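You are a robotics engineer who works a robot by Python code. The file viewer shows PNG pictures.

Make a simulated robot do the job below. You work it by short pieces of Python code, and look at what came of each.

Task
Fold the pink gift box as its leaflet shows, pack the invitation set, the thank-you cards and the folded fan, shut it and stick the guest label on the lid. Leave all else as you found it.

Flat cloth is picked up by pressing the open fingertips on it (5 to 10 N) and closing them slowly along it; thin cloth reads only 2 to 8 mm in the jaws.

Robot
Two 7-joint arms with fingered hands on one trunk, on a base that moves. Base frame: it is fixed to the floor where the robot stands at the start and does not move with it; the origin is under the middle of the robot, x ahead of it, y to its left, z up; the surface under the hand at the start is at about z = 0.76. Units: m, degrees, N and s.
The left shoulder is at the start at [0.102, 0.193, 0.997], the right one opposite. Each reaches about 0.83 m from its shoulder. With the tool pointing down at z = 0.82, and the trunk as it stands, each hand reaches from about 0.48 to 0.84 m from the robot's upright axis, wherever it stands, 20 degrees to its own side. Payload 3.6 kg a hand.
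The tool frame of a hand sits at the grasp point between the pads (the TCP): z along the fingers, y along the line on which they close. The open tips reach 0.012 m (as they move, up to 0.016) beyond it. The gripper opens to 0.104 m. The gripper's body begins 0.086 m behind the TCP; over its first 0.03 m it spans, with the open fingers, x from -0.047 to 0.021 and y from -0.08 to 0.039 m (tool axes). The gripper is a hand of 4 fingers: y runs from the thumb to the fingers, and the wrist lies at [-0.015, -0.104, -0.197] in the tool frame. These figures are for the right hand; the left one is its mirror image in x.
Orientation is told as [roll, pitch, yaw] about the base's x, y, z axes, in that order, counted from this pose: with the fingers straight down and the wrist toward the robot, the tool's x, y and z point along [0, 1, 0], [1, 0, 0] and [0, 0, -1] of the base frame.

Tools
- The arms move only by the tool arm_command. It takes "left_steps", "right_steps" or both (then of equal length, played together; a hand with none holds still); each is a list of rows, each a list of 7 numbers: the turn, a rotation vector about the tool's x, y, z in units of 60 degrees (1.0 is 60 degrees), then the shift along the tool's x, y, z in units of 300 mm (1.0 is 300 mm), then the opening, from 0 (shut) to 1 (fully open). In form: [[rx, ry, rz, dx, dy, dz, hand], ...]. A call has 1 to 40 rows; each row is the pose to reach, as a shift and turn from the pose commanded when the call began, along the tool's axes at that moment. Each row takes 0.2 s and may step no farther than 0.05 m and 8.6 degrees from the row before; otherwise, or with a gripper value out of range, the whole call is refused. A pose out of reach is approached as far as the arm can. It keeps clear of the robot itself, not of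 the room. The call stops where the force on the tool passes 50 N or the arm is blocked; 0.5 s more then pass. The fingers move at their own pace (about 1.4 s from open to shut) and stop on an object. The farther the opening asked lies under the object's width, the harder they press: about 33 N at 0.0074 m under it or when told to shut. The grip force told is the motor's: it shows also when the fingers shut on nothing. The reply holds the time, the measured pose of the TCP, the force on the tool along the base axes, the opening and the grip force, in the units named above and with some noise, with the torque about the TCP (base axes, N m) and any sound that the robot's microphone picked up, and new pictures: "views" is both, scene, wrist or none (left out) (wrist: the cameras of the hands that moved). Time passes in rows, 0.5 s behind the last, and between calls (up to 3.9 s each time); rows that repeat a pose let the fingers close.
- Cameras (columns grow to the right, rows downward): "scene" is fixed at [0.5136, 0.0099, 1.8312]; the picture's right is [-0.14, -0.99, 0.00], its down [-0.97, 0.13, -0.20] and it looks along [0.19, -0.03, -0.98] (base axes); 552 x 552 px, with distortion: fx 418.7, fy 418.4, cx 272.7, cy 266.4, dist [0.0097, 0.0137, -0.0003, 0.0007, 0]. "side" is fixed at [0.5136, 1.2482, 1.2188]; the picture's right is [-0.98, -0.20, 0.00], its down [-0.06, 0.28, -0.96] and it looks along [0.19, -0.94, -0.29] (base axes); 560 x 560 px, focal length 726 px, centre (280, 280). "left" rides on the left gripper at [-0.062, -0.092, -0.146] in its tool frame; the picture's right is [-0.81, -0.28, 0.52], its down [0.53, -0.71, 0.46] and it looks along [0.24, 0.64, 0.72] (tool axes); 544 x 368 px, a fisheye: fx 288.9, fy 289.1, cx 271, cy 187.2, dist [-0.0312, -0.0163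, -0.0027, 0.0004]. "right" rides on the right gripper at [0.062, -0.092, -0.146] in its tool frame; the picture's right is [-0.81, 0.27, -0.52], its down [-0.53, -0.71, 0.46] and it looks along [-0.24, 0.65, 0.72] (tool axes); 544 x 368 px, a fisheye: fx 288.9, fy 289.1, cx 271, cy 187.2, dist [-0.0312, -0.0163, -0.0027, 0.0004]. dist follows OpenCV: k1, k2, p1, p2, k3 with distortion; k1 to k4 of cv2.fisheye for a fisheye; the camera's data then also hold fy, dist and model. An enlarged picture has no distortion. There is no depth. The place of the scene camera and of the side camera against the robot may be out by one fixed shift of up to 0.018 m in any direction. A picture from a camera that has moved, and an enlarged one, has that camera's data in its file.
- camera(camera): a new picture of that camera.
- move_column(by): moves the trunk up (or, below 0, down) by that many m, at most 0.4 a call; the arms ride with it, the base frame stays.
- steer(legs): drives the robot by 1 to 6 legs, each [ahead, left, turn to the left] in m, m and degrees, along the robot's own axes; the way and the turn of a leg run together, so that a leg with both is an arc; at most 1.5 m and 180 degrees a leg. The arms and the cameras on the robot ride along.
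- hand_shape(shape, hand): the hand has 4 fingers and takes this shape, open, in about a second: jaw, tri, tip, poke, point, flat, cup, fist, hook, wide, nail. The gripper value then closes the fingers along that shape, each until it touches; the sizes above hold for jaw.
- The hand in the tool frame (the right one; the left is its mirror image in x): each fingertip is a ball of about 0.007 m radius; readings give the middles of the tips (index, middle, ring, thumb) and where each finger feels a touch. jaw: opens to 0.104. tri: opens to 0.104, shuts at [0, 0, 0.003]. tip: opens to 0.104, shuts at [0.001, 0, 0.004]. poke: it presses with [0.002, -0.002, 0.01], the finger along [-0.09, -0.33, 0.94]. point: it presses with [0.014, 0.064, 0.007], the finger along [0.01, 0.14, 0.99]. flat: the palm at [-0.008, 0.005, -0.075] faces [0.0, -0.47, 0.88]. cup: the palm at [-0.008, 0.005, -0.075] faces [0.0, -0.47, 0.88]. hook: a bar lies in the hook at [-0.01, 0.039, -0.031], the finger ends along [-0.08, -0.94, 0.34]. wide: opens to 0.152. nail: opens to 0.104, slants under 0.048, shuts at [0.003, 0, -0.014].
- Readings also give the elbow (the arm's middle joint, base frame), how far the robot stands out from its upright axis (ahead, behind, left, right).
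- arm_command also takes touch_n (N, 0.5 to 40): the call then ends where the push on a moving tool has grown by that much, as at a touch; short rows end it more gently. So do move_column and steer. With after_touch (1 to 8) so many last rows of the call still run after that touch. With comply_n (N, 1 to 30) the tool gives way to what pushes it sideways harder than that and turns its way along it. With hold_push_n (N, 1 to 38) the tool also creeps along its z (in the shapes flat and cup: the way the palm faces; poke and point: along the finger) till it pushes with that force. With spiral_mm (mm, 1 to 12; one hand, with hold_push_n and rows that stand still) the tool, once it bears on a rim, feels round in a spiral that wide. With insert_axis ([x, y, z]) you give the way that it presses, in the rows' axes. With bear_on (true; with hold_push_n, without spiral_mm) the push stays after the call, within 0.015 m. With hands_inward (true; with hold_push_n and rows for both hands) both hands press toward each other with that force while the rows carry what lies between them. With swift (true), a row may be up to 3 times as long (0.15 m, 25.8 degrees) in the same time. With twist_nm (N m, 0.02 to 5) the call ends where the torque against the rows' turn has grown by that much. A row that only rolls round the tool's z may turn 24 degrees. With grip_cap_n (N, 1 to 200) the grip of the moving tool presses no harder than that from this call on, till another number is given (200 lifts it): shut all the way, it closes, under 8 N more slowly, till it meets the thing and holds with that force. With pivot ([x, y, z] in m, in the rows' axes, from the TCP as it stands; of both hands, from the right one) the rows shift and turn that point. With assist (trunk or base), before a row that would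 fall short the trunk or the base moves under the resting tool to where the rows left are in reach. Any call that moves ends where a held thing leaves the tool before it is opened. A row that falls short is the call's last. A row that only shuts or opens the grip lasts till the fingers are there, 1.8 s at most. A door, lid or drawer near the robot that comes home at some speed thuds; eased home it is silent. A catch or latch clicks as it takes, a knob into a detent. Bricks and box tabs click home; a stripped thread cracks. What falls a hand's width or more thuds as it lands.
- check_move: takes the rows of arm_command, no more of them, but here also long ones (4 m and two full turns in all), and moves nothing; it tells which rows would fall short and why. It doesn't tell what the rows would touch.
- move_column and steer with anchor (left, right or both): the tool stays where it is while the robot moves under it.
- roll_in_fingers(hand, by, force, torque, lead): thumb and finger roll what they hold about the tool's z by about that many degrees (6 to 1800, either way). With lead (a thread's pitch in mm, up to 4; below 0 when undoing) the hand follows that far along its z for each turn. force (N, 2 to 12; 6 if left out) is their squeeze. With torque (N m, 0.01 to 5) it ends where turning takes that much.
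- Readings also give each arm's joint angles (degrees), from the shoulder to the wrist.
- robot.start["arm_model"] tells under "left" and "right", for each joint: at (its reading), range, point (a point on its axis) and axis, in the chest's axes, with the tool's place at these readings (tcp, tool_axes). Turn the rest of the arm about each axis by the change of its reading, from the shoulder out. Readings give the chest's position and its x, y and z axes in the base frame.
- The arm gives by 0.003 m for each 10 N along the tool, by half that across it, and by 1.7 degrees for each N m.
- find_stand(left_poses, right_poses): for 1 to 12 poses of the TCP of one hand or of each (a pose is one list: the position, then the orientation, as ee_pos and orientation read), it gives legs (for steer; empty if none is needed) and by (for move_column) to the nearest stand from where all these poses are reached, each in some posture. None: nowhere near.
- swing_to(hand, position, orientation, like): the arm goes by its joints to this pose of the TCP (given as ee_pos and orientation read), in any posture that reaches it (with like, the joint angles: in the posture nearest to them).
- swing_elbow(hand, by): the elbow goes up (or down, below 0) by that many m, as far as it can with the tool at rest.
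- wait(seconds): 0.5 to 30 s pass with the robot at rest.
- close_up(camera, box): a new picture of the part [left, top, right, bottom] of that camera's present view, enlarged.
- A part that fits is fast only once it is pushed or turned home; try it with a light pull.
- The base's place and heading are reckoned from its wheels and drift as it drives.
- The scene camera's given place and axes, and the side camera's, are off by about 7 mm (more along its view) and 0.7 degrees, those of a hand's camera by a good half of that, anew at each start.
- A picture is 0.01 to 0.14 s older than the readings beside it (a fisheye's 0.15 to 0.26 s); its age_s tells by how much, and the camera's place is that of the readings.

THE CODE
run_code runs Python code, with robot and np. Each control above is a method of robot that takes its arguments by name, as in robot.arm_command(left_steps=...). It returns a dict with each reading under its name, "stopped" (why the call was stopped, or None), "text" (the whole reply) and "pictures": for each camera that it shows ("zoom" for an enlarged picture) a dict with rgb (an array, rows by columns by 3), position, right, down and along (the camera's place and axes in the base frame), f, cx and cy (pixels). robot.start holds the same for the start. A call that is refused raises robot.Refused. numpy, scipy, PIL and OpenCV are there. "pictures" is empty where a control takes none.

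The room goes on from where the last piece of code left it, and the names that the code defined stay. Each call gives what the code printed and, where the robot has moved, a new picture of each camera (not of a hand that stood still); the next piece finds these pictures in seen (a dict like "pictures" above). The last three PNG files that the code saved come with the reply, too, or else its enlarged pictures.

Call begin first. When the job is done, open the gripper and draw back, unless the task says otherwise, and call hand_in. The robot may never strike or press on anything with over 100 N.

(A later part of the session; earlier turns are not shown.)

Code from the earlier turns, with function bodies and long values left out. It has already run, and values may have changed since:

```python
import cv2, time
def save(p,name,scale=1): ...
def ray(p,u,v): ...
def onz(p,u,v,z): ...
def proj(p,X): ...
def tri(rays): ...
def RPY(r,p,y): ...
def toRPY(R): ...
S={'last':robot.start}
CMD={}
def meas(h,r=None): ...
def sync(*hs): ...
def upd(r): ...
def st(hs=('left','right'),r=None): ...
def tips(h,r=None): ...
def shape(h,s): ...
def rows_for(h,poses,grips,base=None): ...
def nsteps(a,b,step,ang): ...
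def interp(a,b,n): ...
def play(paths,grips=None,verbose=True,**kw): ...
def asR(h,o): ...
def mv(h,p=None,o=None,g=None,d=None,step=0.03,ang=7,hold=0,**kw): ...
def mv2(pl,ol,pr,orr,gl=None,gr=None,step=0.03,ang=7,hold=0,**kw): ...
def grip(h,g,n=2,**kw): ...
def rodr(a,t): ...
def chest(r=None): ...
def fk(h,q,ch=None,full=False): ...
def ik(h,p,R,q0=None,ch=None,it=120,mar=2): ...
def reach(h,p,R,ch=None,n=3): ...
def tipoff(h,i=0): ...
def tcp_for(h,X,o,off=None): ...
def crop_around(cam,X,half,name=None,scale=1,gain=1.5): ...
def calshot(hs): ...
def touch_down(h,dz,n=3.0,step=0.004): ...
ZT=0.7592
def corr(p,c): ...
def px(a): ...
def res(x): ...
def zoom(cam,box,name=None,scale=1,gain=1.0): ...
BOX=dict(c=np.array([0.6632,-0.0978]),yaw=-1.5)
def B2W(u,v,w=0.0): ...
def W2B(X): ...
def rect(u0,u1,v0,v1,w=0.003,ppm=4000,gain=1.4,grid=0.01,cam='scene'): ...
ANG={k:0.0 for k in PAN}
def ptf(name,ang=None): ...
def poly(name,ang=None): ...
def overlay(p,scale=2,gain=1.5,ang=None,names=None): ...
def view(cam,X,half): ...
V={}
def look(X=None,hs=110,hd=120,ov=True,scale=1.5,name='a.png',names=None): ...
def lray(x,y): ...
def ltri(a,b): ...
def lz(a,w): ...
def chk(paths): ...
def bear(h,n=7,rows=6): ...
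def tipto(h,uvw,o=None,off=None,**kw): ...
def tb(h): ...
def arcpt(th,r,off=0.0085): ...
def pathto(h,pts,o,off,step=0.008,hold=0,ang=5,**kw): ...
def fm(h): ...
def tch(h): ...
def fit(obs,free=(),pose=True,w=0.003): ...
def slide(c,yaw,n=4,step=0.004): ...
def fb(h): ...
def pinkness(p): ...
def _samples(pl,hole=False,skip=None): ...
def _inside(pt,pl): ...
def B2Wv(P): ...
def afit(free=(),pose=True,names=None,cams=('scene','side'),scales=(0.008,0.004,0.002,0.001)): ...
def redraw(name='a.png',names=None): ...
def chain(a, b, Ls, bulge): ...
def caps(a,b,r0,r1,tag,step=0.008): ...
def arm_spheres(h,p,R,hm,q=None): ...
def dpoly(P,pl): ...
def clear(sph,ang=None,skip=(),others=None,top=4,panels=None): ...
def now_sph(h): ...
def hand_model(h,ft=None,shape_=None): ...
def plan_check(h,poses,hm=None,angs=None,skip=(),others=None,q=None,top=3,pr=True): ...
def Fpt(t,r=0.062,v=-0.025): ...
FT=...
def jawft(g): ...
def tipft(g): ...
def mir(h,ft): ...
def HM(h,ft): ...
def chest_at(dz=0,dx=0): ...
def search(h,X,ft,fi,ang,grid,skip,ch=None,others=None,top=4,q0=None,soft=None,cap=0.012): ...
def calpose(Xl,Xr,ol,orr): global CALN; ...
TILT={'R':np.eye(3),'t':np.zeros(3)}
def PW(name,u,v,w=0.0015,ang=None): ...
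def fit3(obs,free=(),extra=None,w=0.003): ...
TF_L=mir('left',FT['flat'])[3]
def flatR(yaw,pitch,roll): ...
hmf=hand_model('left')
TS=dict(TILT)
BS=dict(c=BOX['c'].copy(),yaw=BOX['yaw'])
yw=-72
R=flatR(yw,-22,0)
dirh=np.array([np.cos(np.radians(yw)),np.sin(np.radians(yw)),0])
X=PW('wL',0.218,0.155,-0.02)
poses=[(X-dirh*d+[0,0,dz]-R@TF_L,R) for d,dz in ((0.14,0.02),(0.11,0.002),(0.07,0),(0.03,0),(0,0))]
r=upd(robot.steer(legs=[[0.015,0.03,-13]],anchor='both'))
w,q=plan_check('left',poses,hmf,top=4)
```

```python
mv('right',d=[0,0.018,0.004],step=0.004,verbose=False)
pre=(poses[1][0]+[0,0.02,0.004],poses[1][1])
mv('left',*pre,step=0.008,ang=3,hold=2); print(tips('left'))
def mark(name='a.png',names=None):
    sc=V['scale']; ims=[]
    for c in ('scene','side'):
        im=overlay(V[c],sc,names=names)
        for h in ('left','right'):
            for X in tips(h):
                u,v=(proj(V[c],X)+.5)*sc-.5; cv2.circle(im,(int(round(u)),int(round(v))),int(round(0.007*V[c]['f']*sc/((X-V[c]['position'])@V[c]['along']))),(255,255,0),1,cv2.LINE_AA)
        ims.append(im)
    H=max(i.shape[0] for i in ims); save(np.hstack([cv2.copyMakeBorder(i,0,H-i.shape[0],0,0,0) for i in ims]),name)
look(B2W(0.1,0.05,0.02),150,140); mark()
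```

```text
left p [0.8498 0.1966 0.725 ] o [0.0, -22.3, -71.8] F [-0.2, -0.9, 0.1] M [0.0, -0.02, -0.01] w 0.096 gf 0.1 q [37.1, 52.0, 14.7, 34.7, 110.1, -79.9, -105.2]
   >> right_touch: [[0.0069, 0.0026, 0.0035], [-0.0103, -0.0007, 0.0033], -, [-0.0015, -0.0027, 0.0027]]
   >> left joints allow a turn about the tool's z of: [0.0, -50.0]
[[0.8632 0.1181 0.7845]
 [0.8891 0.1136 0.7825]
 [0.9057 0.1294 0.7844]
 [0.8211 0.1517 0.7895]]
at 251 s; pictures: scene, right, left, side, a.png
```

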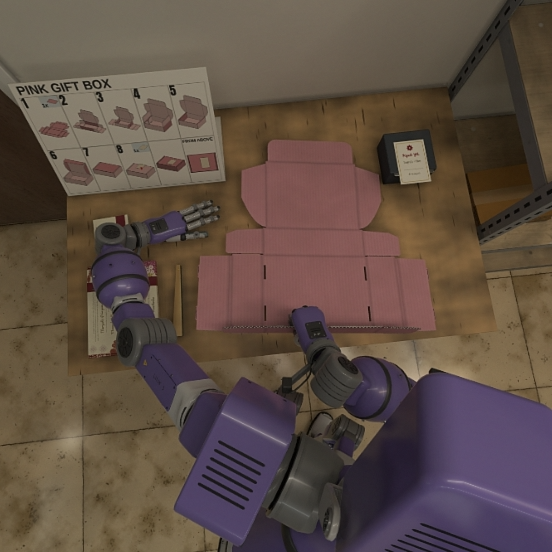

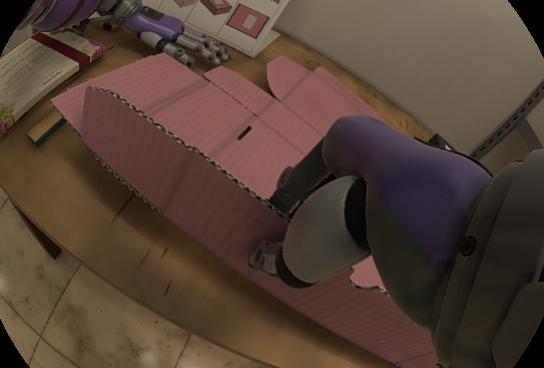

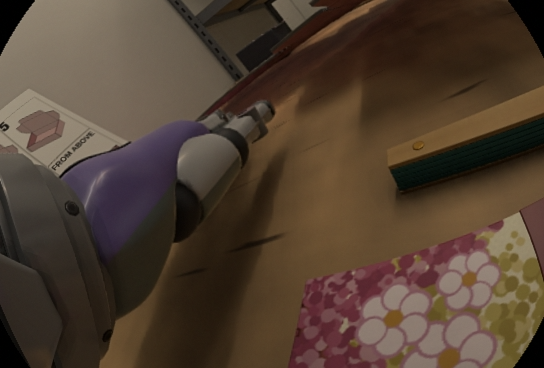

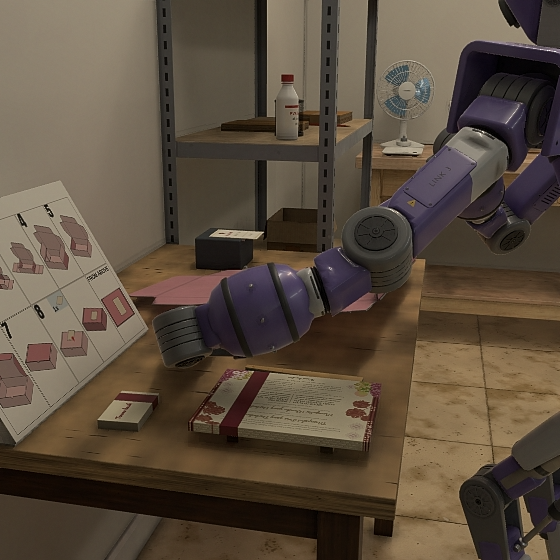

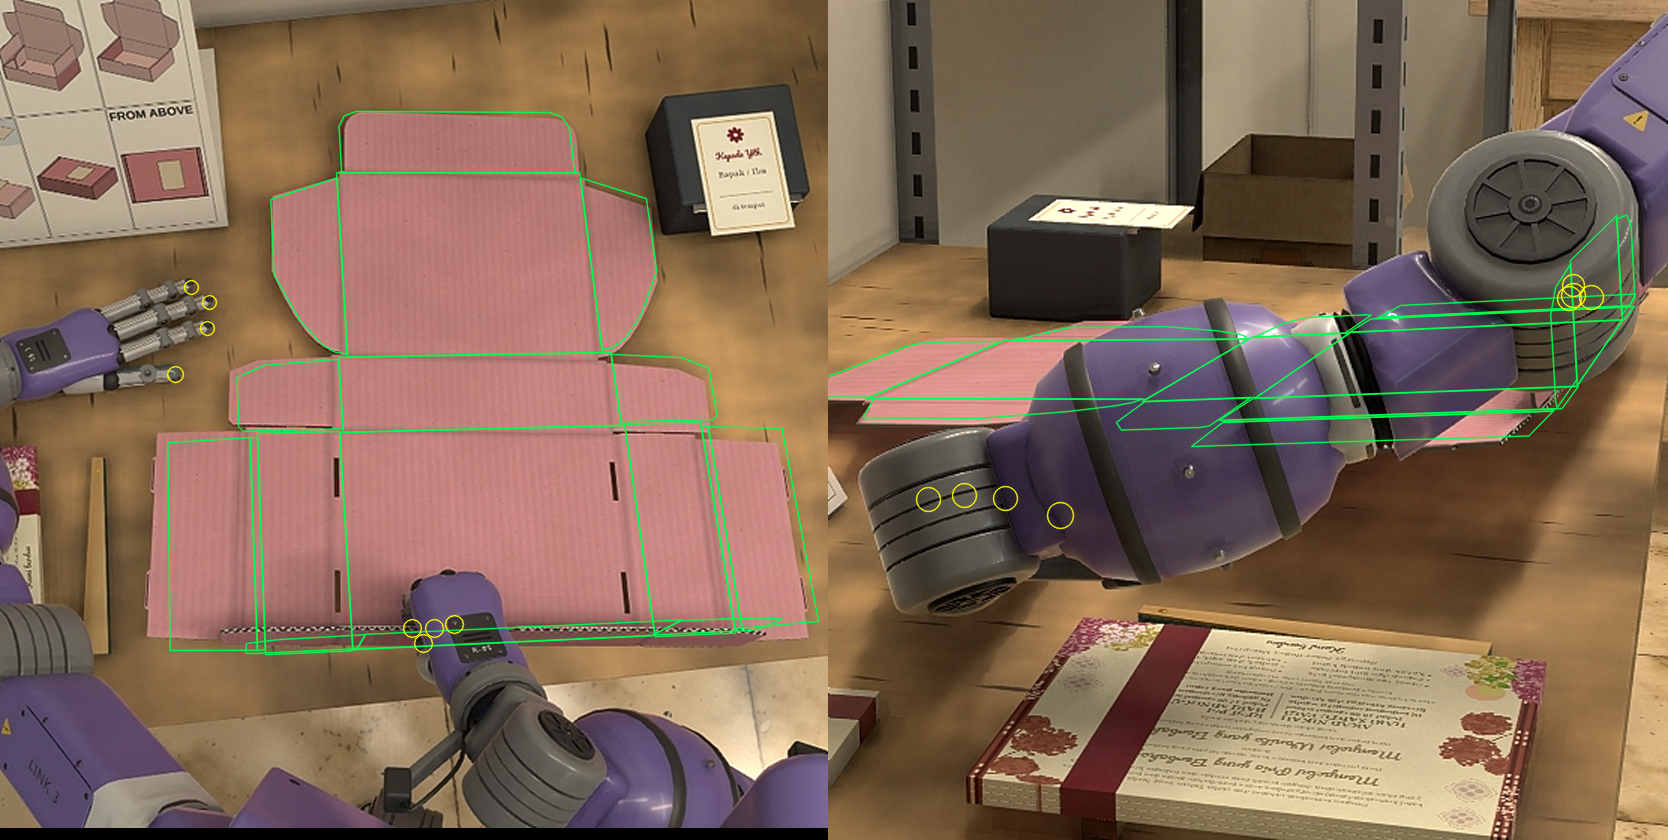

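```python
obs=[('wL',.331,.184,(272,194)),('wL',.331,.184,(857,421)),('wL',.253,.184,(272,270)),('wR',.331,-.184,(645,201)),('wR',.253,-.184,(653,272)),('lid',.3595,.12,(338,170)),('lid',.3595,-.12,(580,175)),
('iL',.091,.283,(158,433)),('iL',-.091,.283,(147,637)),('iR',.091,-.283,(778,437)),('iR',-.091,-.283,(808,638)),('eBL',.152,.221,(229,370)),('eBR',.152,-.221,(706,374)),('eFL',-.152,.221,(222,632)),('eFR',-.152,-.221,(767,634)),('base',.0515,.125,(337,477)),('base',-.0515,.125,(337,591)),('base',.0515,-.125,(614,481)),('base',-.0515,-.125,(625,592))]
fit3(obs,['F','B','lid'])
yw=-76; R=flatR(yw,-22,0); dirh=np.array([np.cos(np.radians(yw)),np.sin(np.radians(yw)),0])
X=PW('wL',0.222,0.150,-0.02); X[2]=ZT+0.024; print(X)
poses=[(X-dirh*d+[0,0,dz]-R@TF_L,R) for d,dz in ((0.09,0.001),(0.06,0),(0.03,0),(0,0))]
w,q=plan_check('left',poses,hmf,top=4)
print('cam',poses[-1][0]+R@np.array([-0.07,-0.103,-0.16]),PW('iL',.091,.283))
chk({'left':poses})
```

```text
tilt [ 5.2  7.8 -4.9] [-0.0213  0.0089  0.0582] {'F': 86.9, 'B': 3.1, 'lid': -1.3} [1.9 1.8 2.3 4.3 4.9 1.  2.3 1.5 1.7 1.4 3.1 0.8 0.7 2.4 2.7 0.8 0.9 3.  1.7]
[0.8679 0.0239 0.7832]
0 ik0.0007 [  62.   50.    2.   11.  102.  -84. -116.] [(0.0101, 'middle2', 'table'), (0.0115, 'cam', 'inv'), (0.0248, 'middle2', 'wL'), (0.0274, 'ring2', 'leaf')]
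1 ik0.0003 [  56.   48.    4.   23.  103.  -80. -108.] [(0.0052, 'index1', 'wL'), (0.0091, 'middle2', 'table'), (0.025, 'cam', 'inv'), (0.0291, 'cam', 'fan')]
2 ik0.0001 [  55.   46.    3.   29.  102.  -76. -104.] [(-0.0085, 'index0', 'wL'), (0.0091, 'middle2', 'table'), (0.0243, 'middle2', 'lid'), (0.0321, 'cam', 'fan')]
3 ik0.0001 [  56.   44.    2.   32.  101.  -74. -101.] [(-0.0101, 'index0', 'wL'), (0.0008, 'index1', 'lid'), (0.0091, 'middle2', 'table'), (0.0269, 'fore', 'iL')]
cam [0.7918 0.2013 0.8281] [0.7561 0.1675 0.8313]
every row is in reach
left fingertips at the last pose, as now bent (base frame): [[0.907, -0.014, 0.776], [0.932, -0.019, 0.774], [0.951, -0.005, 0.775], [0.868, 0.022, 0.782]]
at 251 s; pictures: scene, side
```

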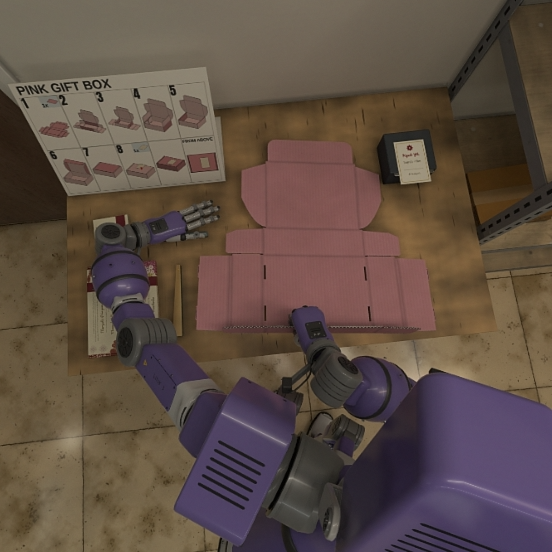

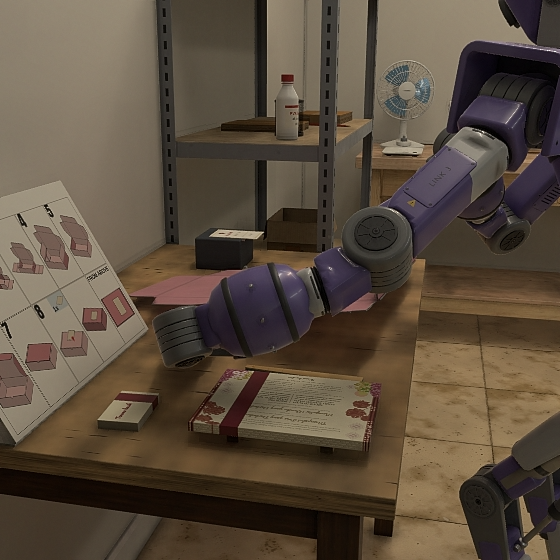

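```python
def go(h,pose,**kw):
    r=mv(h,pose[0],pose[1],**kw)
    if r['stopped'] or np.linalg.norm(meas(h)[0]-pose[0])>0.008: raise RuntimeError('move ended short')
    return r
go('left',poses[1],step=0.008,ang=1.5,touch_n=4,verbose=False); print(tips('left'),tch('left'))
go('left',poses[3],step=0.006,touch_n=4,hold=2); print(tips('left'),tch('left'))
look(B2W(0.1,0.05,0.02),150,140); mark()
```

```text
[[0.8914 0.045  0.7757]
 [0.9169 0.0386 0.7735]
 [0.9346 0.0531 0.7757]
 [0.8519 0.0815 0.7812]] None
left p [0.8991 0.066  0.7179] o [0.0, -22.0, -76.2] F [-0.8, -0.9, -0.7] M [0.01, 0.05, -0.01] w 0.096 gf 0.0 q [57.6, 43.1, 3.2, 29.9, 98.7, -74.7, -101.6]
   >> right_touch: [[0.0066, 0.001, 0.0029], [-0.0101, -0.0008, 0.0038], -, [-0.0009, -0.0039, 0.0043]]
   >> left joints allow a turn about the tool's z of: [0.0, -50.0]
[[ 0.9065 -0.0135  0.777 ]
 [ 0.932  -0.02    0.7749]
 [ 0.9497 -0.0056  0.7769]
 [ 0.8671  0.0231  0.7823]] None
at 257 s; pictures: scene, left, side, a.png
```

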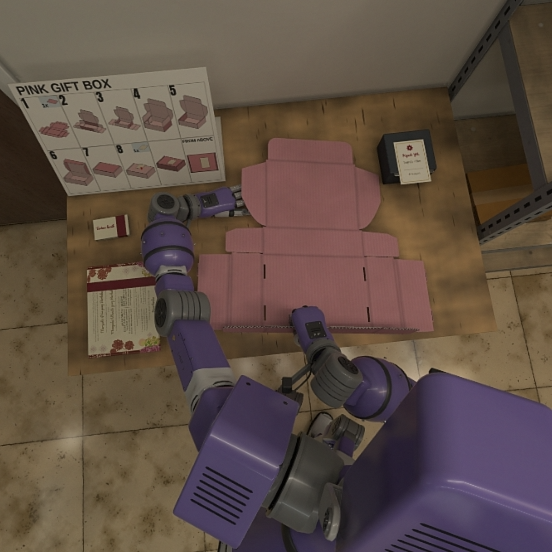

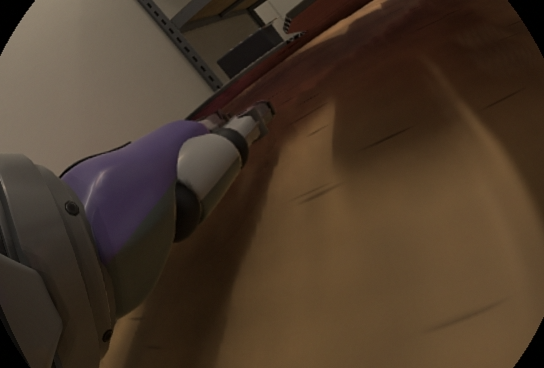

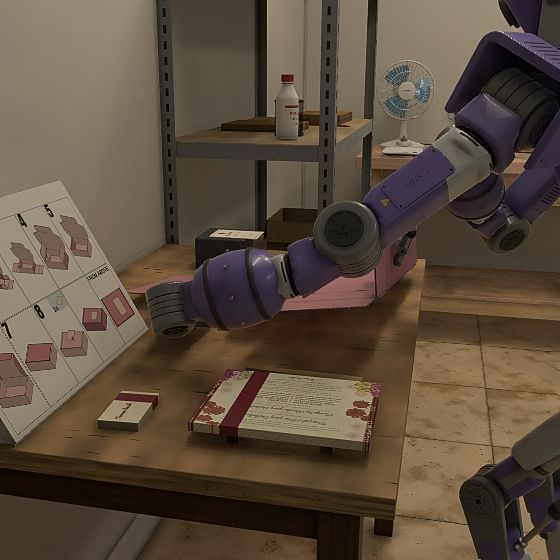

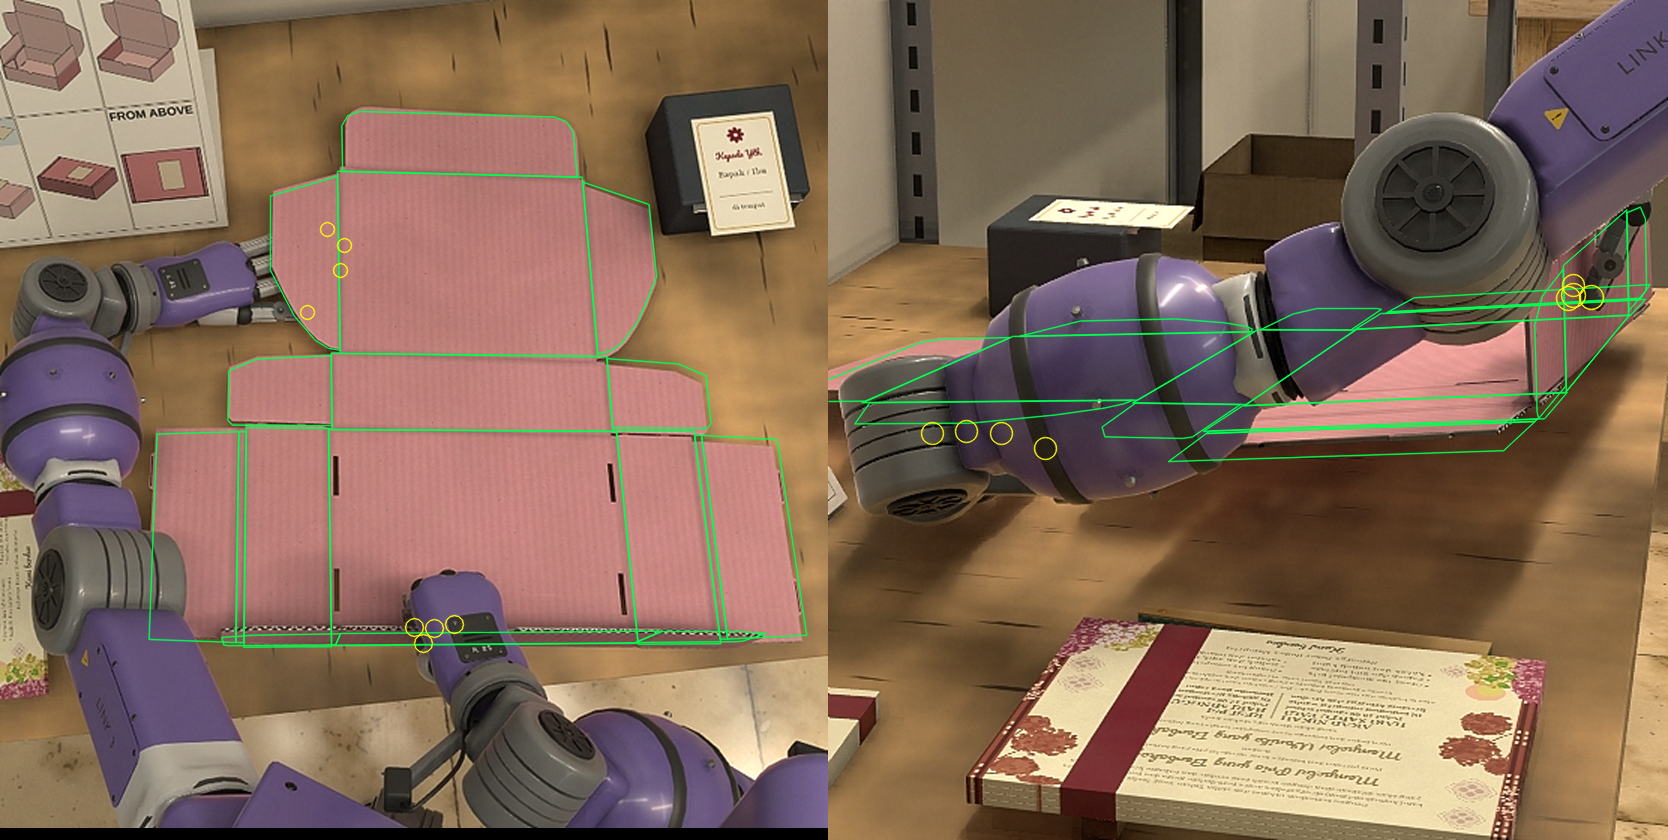

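```python
p=CMD['right'][0].copy(); print(p)
mv('right',[p[0]-0.005,p[1],0.845],(5,-4,-2),step=0.006,verbose=False); print(fm('right'),fm('left'))
mv('right',[p[0]-0.010,p[1],0.806],(2,-8,-3),step=0.004,touch_n=3,hold=2); print(fm('left'))
TILT['R']=np.eye(3);TILT['t']=np.zeros(3); BOX['c']=np.array([0.638,-0.107]); BOX['yaw']=-6.5; ANG.update(B=12,lid=0,oL=0,oR=0,F=93)
look(B2W(0.1,0.05,0.02),150,140); mark()
```

```text
[ 0.5507 -0.038   0.8837]
[ 0.4 -0.1  0. ] [ 0.2 -0.1  0. ]
right p [ 0.5423 -0.0375  0.807 ] o [1.8, -8.2, -3.2] F [0.1, -0.1, 1.2] M [-0.03, -0.03, 0.05] w 0.0 gf 10.1 q [64.6, 1.1, -93.0, 120.3, -5.7, -96.8, 68.4]
   >> left_touch: [-, [0.0096, 0.0611, -0.0721], -, -]
   >> right_touch: [[0.0056, 0.0003, 0.003], [-0.0115, -0.0012, 0.0039], -, [-0.0006, -0.004, 0.0022]]
   >> right joints allow a turn about the tool's z of: [50.0, -190.0]
[-0.08  0.38 -0.94]
at 262 s; pictures: scene, right, left, side, a.png
```

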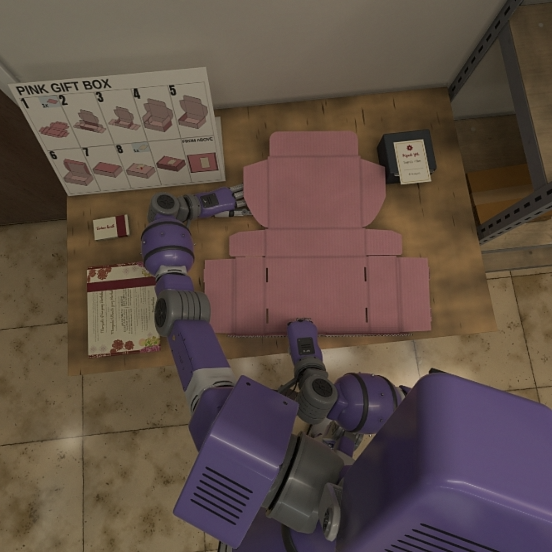

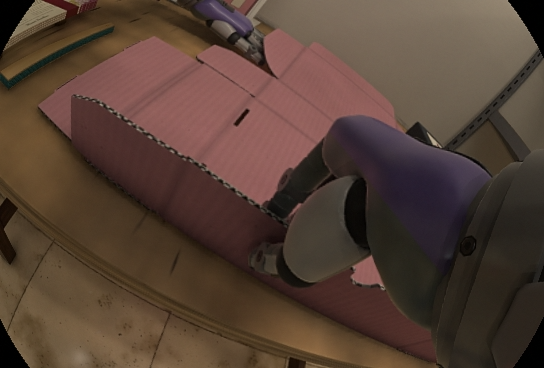

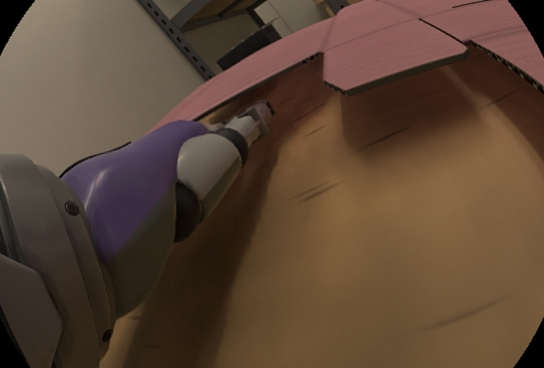

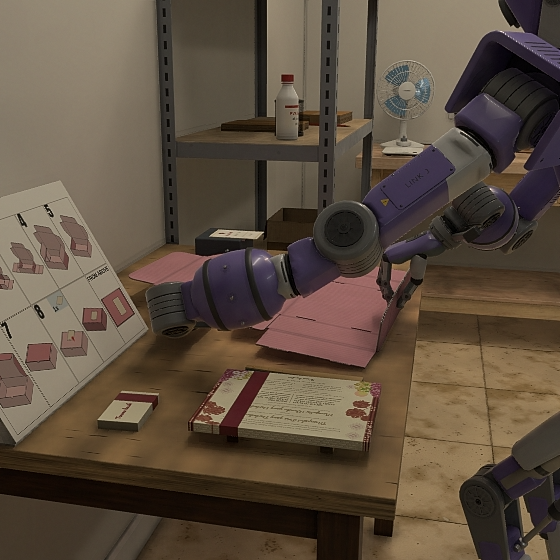

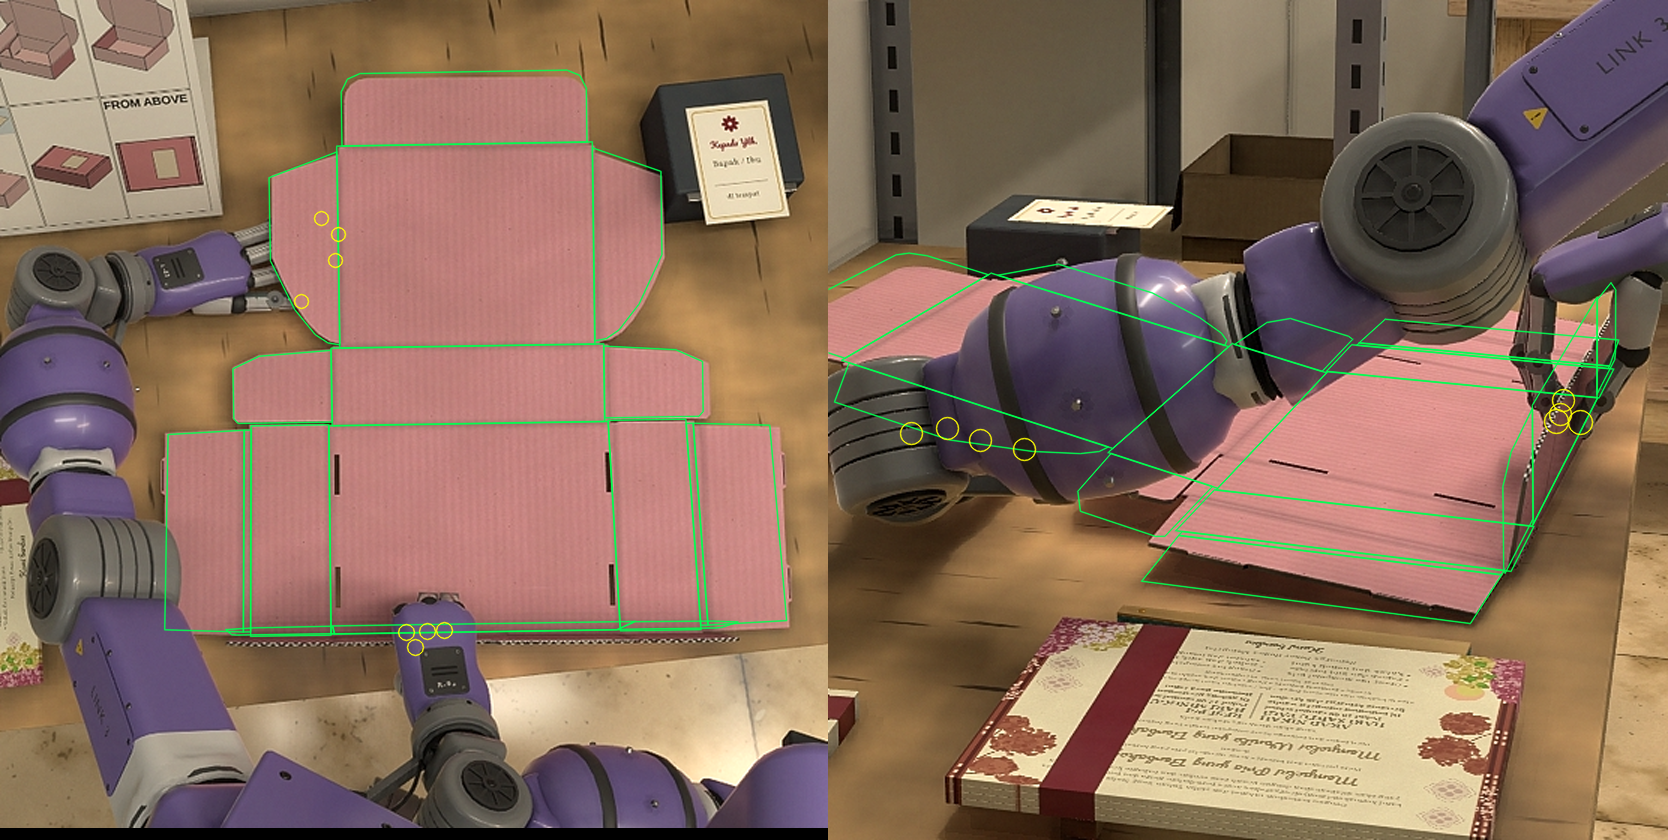

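```python
grip('right',0.4,n=2,grip_cap_n=200,verbose=False)
mv('right',d=[0,0,0.065],step=0.015,verbose=False)
o=(0,0,0)
go('right',(B2W(-0.012,0.055,0.10),RPY(*o)),g=0.9,hold=2,verbose=False)
go('right',(B2W(-0.012,0.055,0.05),RPY(*o)),step=0.01,verbose=False)
r=mv('right',B2W(-0.012,0.055,0.008),step=0.004,touch_n=7); print(tb('right'))
bear('right',13); print(tb('right'),fm('left'))
look(B2W(0.1,0.05,0.02),150,140); afit(names=['base','oL','oR','iL','iR','bL','bR'],scales=(0.004,0.002,0.001)); mark()
```

```text
[right off by 0.0067 m 0.5 deg]
right p [ 0.6332 -0.0493  0.7736] o [0.1, -0.6, 0.2] F [-0.4, -0.8, 3.7] M [-0.06, -0.19, -0.05] w 0.0938 gf 0.1 q [80.4, -4.7, -92.8, 97.1, 17.1, -80.4, 68.4]
   >> left_touch: [-, [0.0079, 0.0621, -0.0694], -, -]
   >> right_touch: [-, [-0.0094, 0.0561, 0.0119], -, -]
   >> right joints allow a turn about the tool's z of: [50.0, -120.0]
   >> stopped in row 10 (right hand): the force on the tool changed by as much as was asked; the commanded pose now lies on the row's line, as far along as the tool got
STOPPED stopped in row 10 (right hand): the force on the tool changed by as much as was asked; the commanded pose now lies on the row's line, as far along as the tool got
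[[ 0.0414  0.0696  0.0117]
 [ 0.043   0.0519  0.0105]
 [ 0.0459  0.0361  0.0145]
 [-0.0646  0.0512  0.011 ]]
right p [ 0.6328 -0.0502  0.7737] o [-0.2, -1.4, -0.2] F [-0.8, -3.0, 13.2] M [-0.12, -0.46, -0.19] w 0.0938 gf 0.1 q [80.1, -4.6, -93.0, 97.1, 15.9, -80.2, 68.8]
   >> left_touch: [-, [0.0079, 0.0625, -0.0707], -, -]
   >> right_touch: [-, [-0.0091, 0.0554, 0.0127], -, [0.0017, -0.0561, 0.0088]]
   >> right joints allow a turn about the tool's z of: [50.0, -120.0]
[[ 0.0412  0.0683  0.0125]
 [ 0.0427  0.0506  0.0114]
 [ 0.0455  0.0348  0.0155]
 [-0.0667  0.0503  0.0106]] [ 0.46  0.65 -1.51]
BOX [ 0.6318 -0.1085] -6.62 {} score 131.6
at 274 s; pictures: scene, right, side, a.png
```

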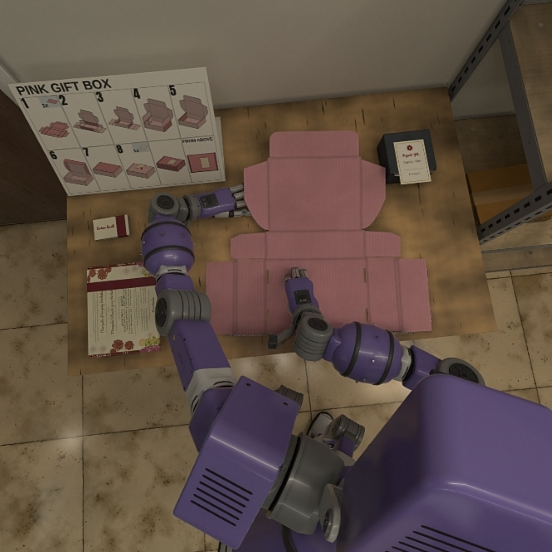

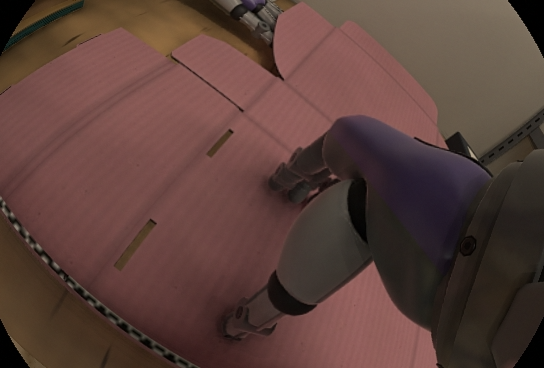

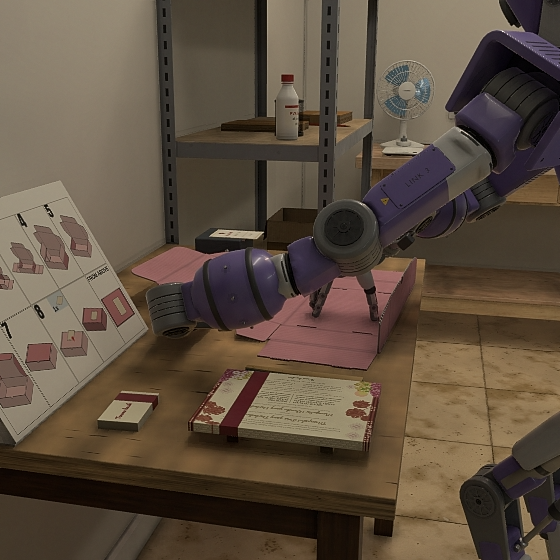

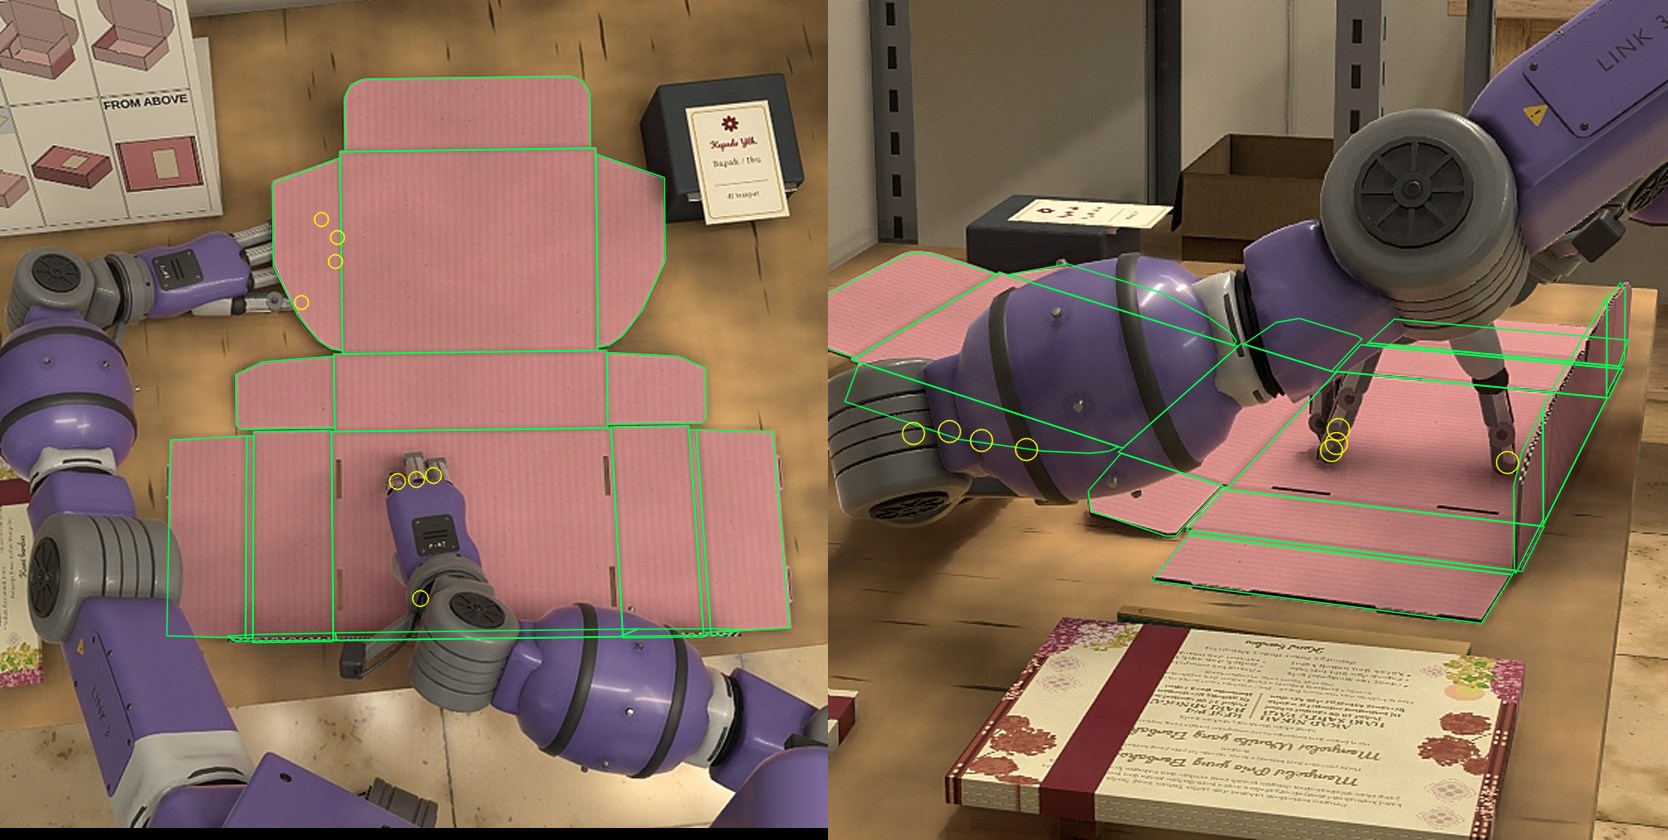

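```python
def touch_offset(h,R,X,off,nrm,hm,ang,panels,dmax=0.06):
    d=dmax
    while d>-0.01:
        P,r,tg=arm_spheres(h,X+nrm*d-R@off,R,hm)
        c=min((dpoly(P,poly(n,ang))-r-0.0015).min() for n in panels)
        if c<=0.0003: break
        d-=max(c,0.0005)
    return d
def backpose(th,o,r=0.125,v=0.14):
    ang=dict(ANG,B=th,wL=3,lid=2); X=PW('wL',0.097+r,v,0,ang); n=PW('wL',0.097+r,v,-1,ang)-X; R=flatR(*o)
    d=touch_offset('left',R,X,TF_L,n,hmf,ang,['wL','lid','B','eBL']); return (X+n*d-R@TF_L,R),ang,d
SCH=[(14,(-77,-22,3)),(22,(-80,-23,10)),(32,(-83,-24,18)),(45,(-86,-24,26)),(60,(-90,-24,32)),(75,(-94,-24,35)),(90,(-96,-24,35)),(102,(-96,-23,35)),(115,(-96,-22,35)),(128,(-96,-20,30))]
q=np.array(S['last']['left_joint angles']); BP=[]
for th,o in SCH:
    pose,ang,d=backpose(th,o); BP.append(pose); print(th,round(d,4),end=' ')
    w,q=plan_check('left',[pose],hmf,[ang],q=q,top=3,others=now_sph('right'))
    if th>85: print('    holder',clear(now_sph('right'),ang,panels=['lid','tuck','wL','wR','B'],skip=[('','table')],top=2))
print(CMD['left'][0],BP[0][0]); chk({'left':BP})
```

```text
14 0.0292 0 ik0.0001 [  64.   40.    1.   20.   97.  -73. -110.] [(-0.007, 'middle2', 'table'), (0.0001, 'palm', 'wL'), (0.0124, 'index1', 'lid')]
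22 0.0298 0 ik0.0000 [  57.   42.    4.   34.   99.  -72. -109.] [(-0.0001, 'palm', 'wL'), (0.0123, 'index1', 'lid'), (0.0152, 'index2', 'table')]
32 0.0291 0 ik0.0000 [  50.   43.    7.   46.  101.  -70. -110.] [(0.0001, 'palm', 'wL'), (0.0118, 'index0', 'lid'), (0.0378, 'thumb2', 'table')]
45 0.0259 0 ik0.0002 [  42.   45.   11.   61.  102.  -68. -110.] [(-0.0, 'palm', 'wL'), (0.0102, 'index0', 'lid'), (0.0512, 'thumb2', 'B')]
60 0.0183 0 ik0.0001 [  33.   47.   16.   74.  104.  -67. -109.] [(-0.0, 'palm', 'wL'), (0.0075, 'index0', 'lid'), (0.0482, 'thumb2', 'B')]
75 0.0079 0 ik0.0000 [  24.   47.   22.   85.  106.  -67. -109.] [(0.0003, 'palm', 'wL'), (0.0041, 'index1', 'lid'), (0.0455, 'thumb2', 'B')]
90 0.007 0 ik0.0000 [  17.   46.   27.   92.  107.  -68. -108.] [(-0.0, 'thumb2', 'wL'), (0.0116, 'index1', 'lid'), (0.0454, 'thumb2', 'B')]
    holder [(0.0315, 'ring1', 'B'), (0.0367, 'ring0', 'lid')]
102 0.007 0 ik0.0000 [  10.   45.   31.   99.  106.  -66. -106.] [(0.0, 'thumb2', 'wL'), (0.0132, 'thumb2', 'lid'), (0.0454, 'thumb2', 'B')]
    holder [(0.0213, 'ring0', 'B'), (0.0218, 'ring0', 'lid')]
115 0.007 0 ik0.0000 [   4.   42.   34.  105.  105.  -65. -105.] [(-0.0, 'thumb2', 'wL'), (0.0132, 'thumb2', 'lid'), (0.0454, 'thumb2', 'B')]
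    holder [(0.0053, 'ring0', 'B'), (0.0053, 'ring0', 'lid')]
128 0.007 0 ik0.0000 [  -1.   41.   35.  108.  103.  -65. -100.] [(-0.0, 'thumb2', 'wL'), (0.0132, 'thumb2', 'lid'), (0.0242, 'index2', 'other')]
    holder [(-0.0153, 'palm', 'lid'), (-0.0151, 'wrist', 'tuck')]
[0.8991 0.066  0.7179] [0.9059 0.0497 0.7015]
every row is in reach
left fingertips at the last pose, as now bent (base frame): [[0.697, -0.017, 0.867], [0.714, -0.03, 0.88], [0.732, -0.023, 0.892], [0.67, 0.03, 0.862]]
at 274 s; pictures: scene, side
```

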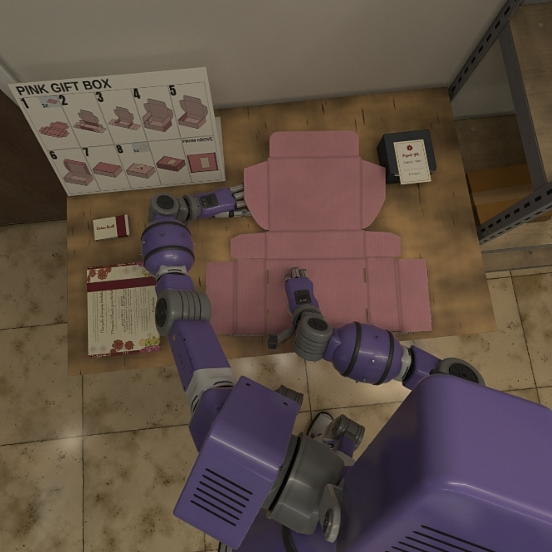

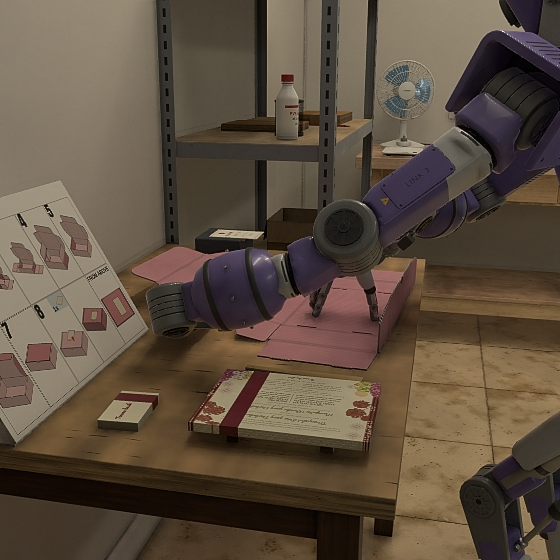

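```python
for k in (1,2,3,4):
    go('left',BP[k],step=0.006,ang=2,hold=2,verbose=False); print(SCH[k][0],fb('left'),tch('left'),fb('right'))
    if np.linalg.norm(fm('left'))>8: break
ANG['B']=SCH[k][0]
look(B2W(0.08,0.05,0.08),140,150); mark()
```

```text
22 [ 1.   1.  -1.2] [[-0.0136, 0.0451, -0.0793], None, None, None] [-2.5 -3.  14.1]
32 [ 0.5  1.5 -2.9] [[-0.0132, 0.0474, -0.0759], None, None, None] [-2.2 -3.3 13.5]
45 [ 0.8  0.2 -2.2] [[-0.0134, 0.0367, -0.0819], None, None, None] [-1.8 -2.8 14. ]
60 [ 1.8  1.2 -2. ] [None, None, None, [-0.0461, 0.061, -0.049]] [-1.3 -2.3 13.7]
at 282 s; pictures: scene, left, side, a.png
```

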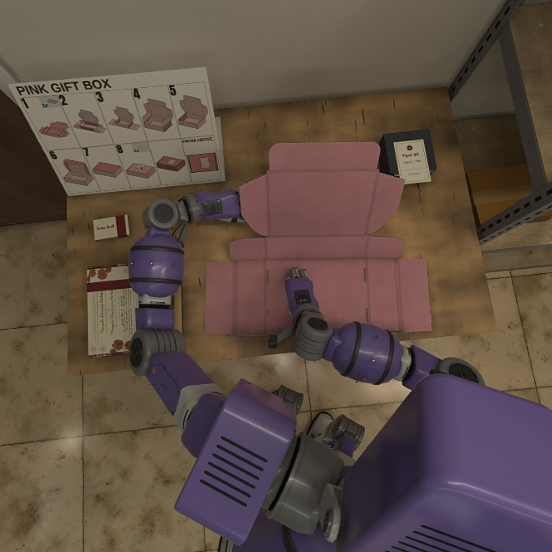

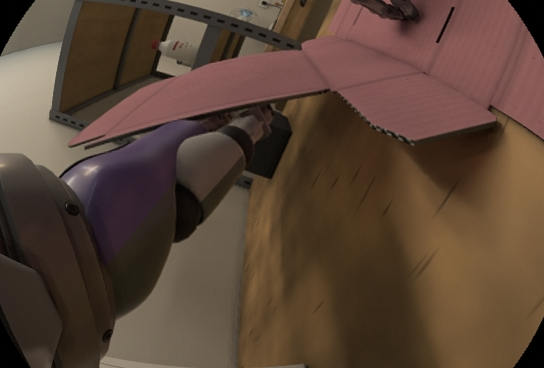

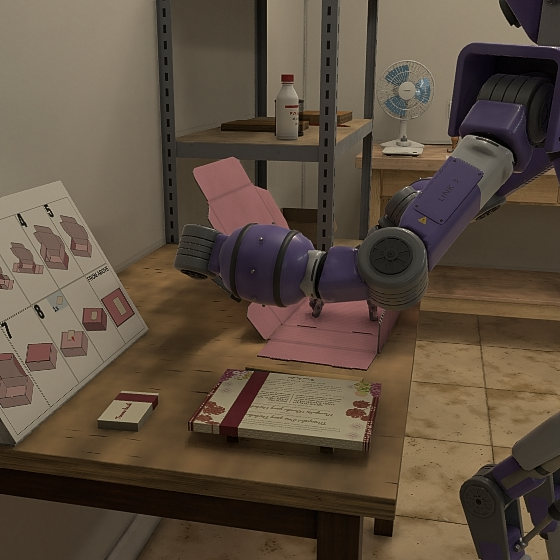

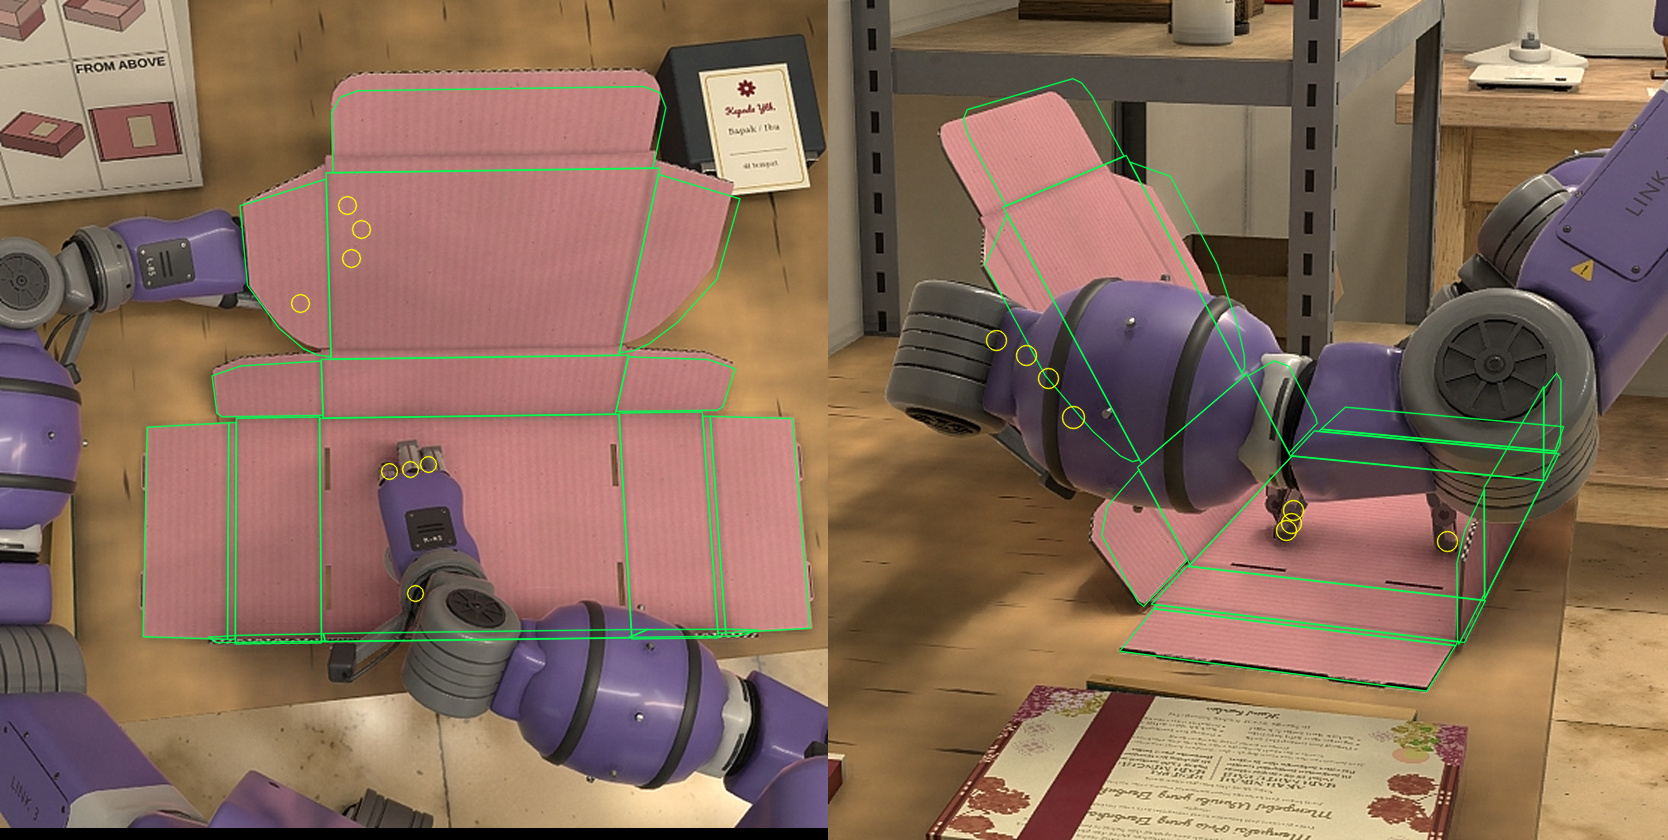

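```python
for k in (5,6,7,8):
    go('left',BP[k],step=0.006,ang=2,hold=2,verbose=False); print(SCH[k][0],fb('left'),tch('left'),fb('right'),tch('right'))
    if np.linalg.norm(fm('left'))>8: break
ANG['B']=SCH[k][0]-4; ANG['lid']=3
st()
look(B2W(0.03,0.03,0.12),140,170); mark()
```

```text
75 [ 2.3  0.9 -1.1] [None, None, None, [-0.0504, 0.0626, -0.0479]] [-1.4 -2.6 13.6] [None, [-0.0092, 0.0561, 0.0127], None, [0.0026, -0.0566, 0.0097]]
90 [ 2.   0.8 -0.3] [None, None, None, [-0.0467, 0.0632, -0.0475]] [-0.6 -1.3 13.3] [[0.0061, 0.0494, 0.0112], [-0.0102, 0.056, 0.0111], None, [0.0004, -0.052, 0.0104]]
102 [ 1.6  0.7 -0.5] [None, None, None, [-0.0441, 0.0655, -0.0476]] [ 0.5  0.3 11.8] [None, [-0.0104, 0.0523, 0.0112], None, [0.0012, -0.0535, 0.0094]]
115 [1.4 0.5 0.6] [None, None, None, [-0.0394, 0.0669, -0.0484]] [-0.6 -0.  12.2] [None, [-0.0094, 0.0523, 0.0104], None, [0.0027, -0.0568, 0.0099]]
left p [0.769  0.0531 0.8465] o [37.3, -17.9, -109.1] F [2.0, 1.3, 1.3] M [-0.06, 0.13, -0.02] w 0.0961 gf 0.1 q [5.9, 39.6, 34.7, 104.8, 103.0, -67.5, -104.6]
right p [ 0.6329 -0.0491  0.7737] o [0.1, -0.7, 0.3] F [0.0, 0.1, 12.6] M [-0.03, -0.09, -0.03] w 0.0898 gf 0.6 q [80.0, -4.8, -92.7, 96.7, 16.8, -80.0, 68.2]
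   >> left_touch: [-, -, -, [-0.0394, 0.0669, -0.0484]]
   >> right_touch: [-, [-0.0094, 0.0523, 0.0104], -, [0.0027, -0.0568, 0.0099]]
   >> left joints allow a turn about the tool's z of: [160.0, -90.0]
at 290 s; pictures: scene, right, left, side, a.png
```

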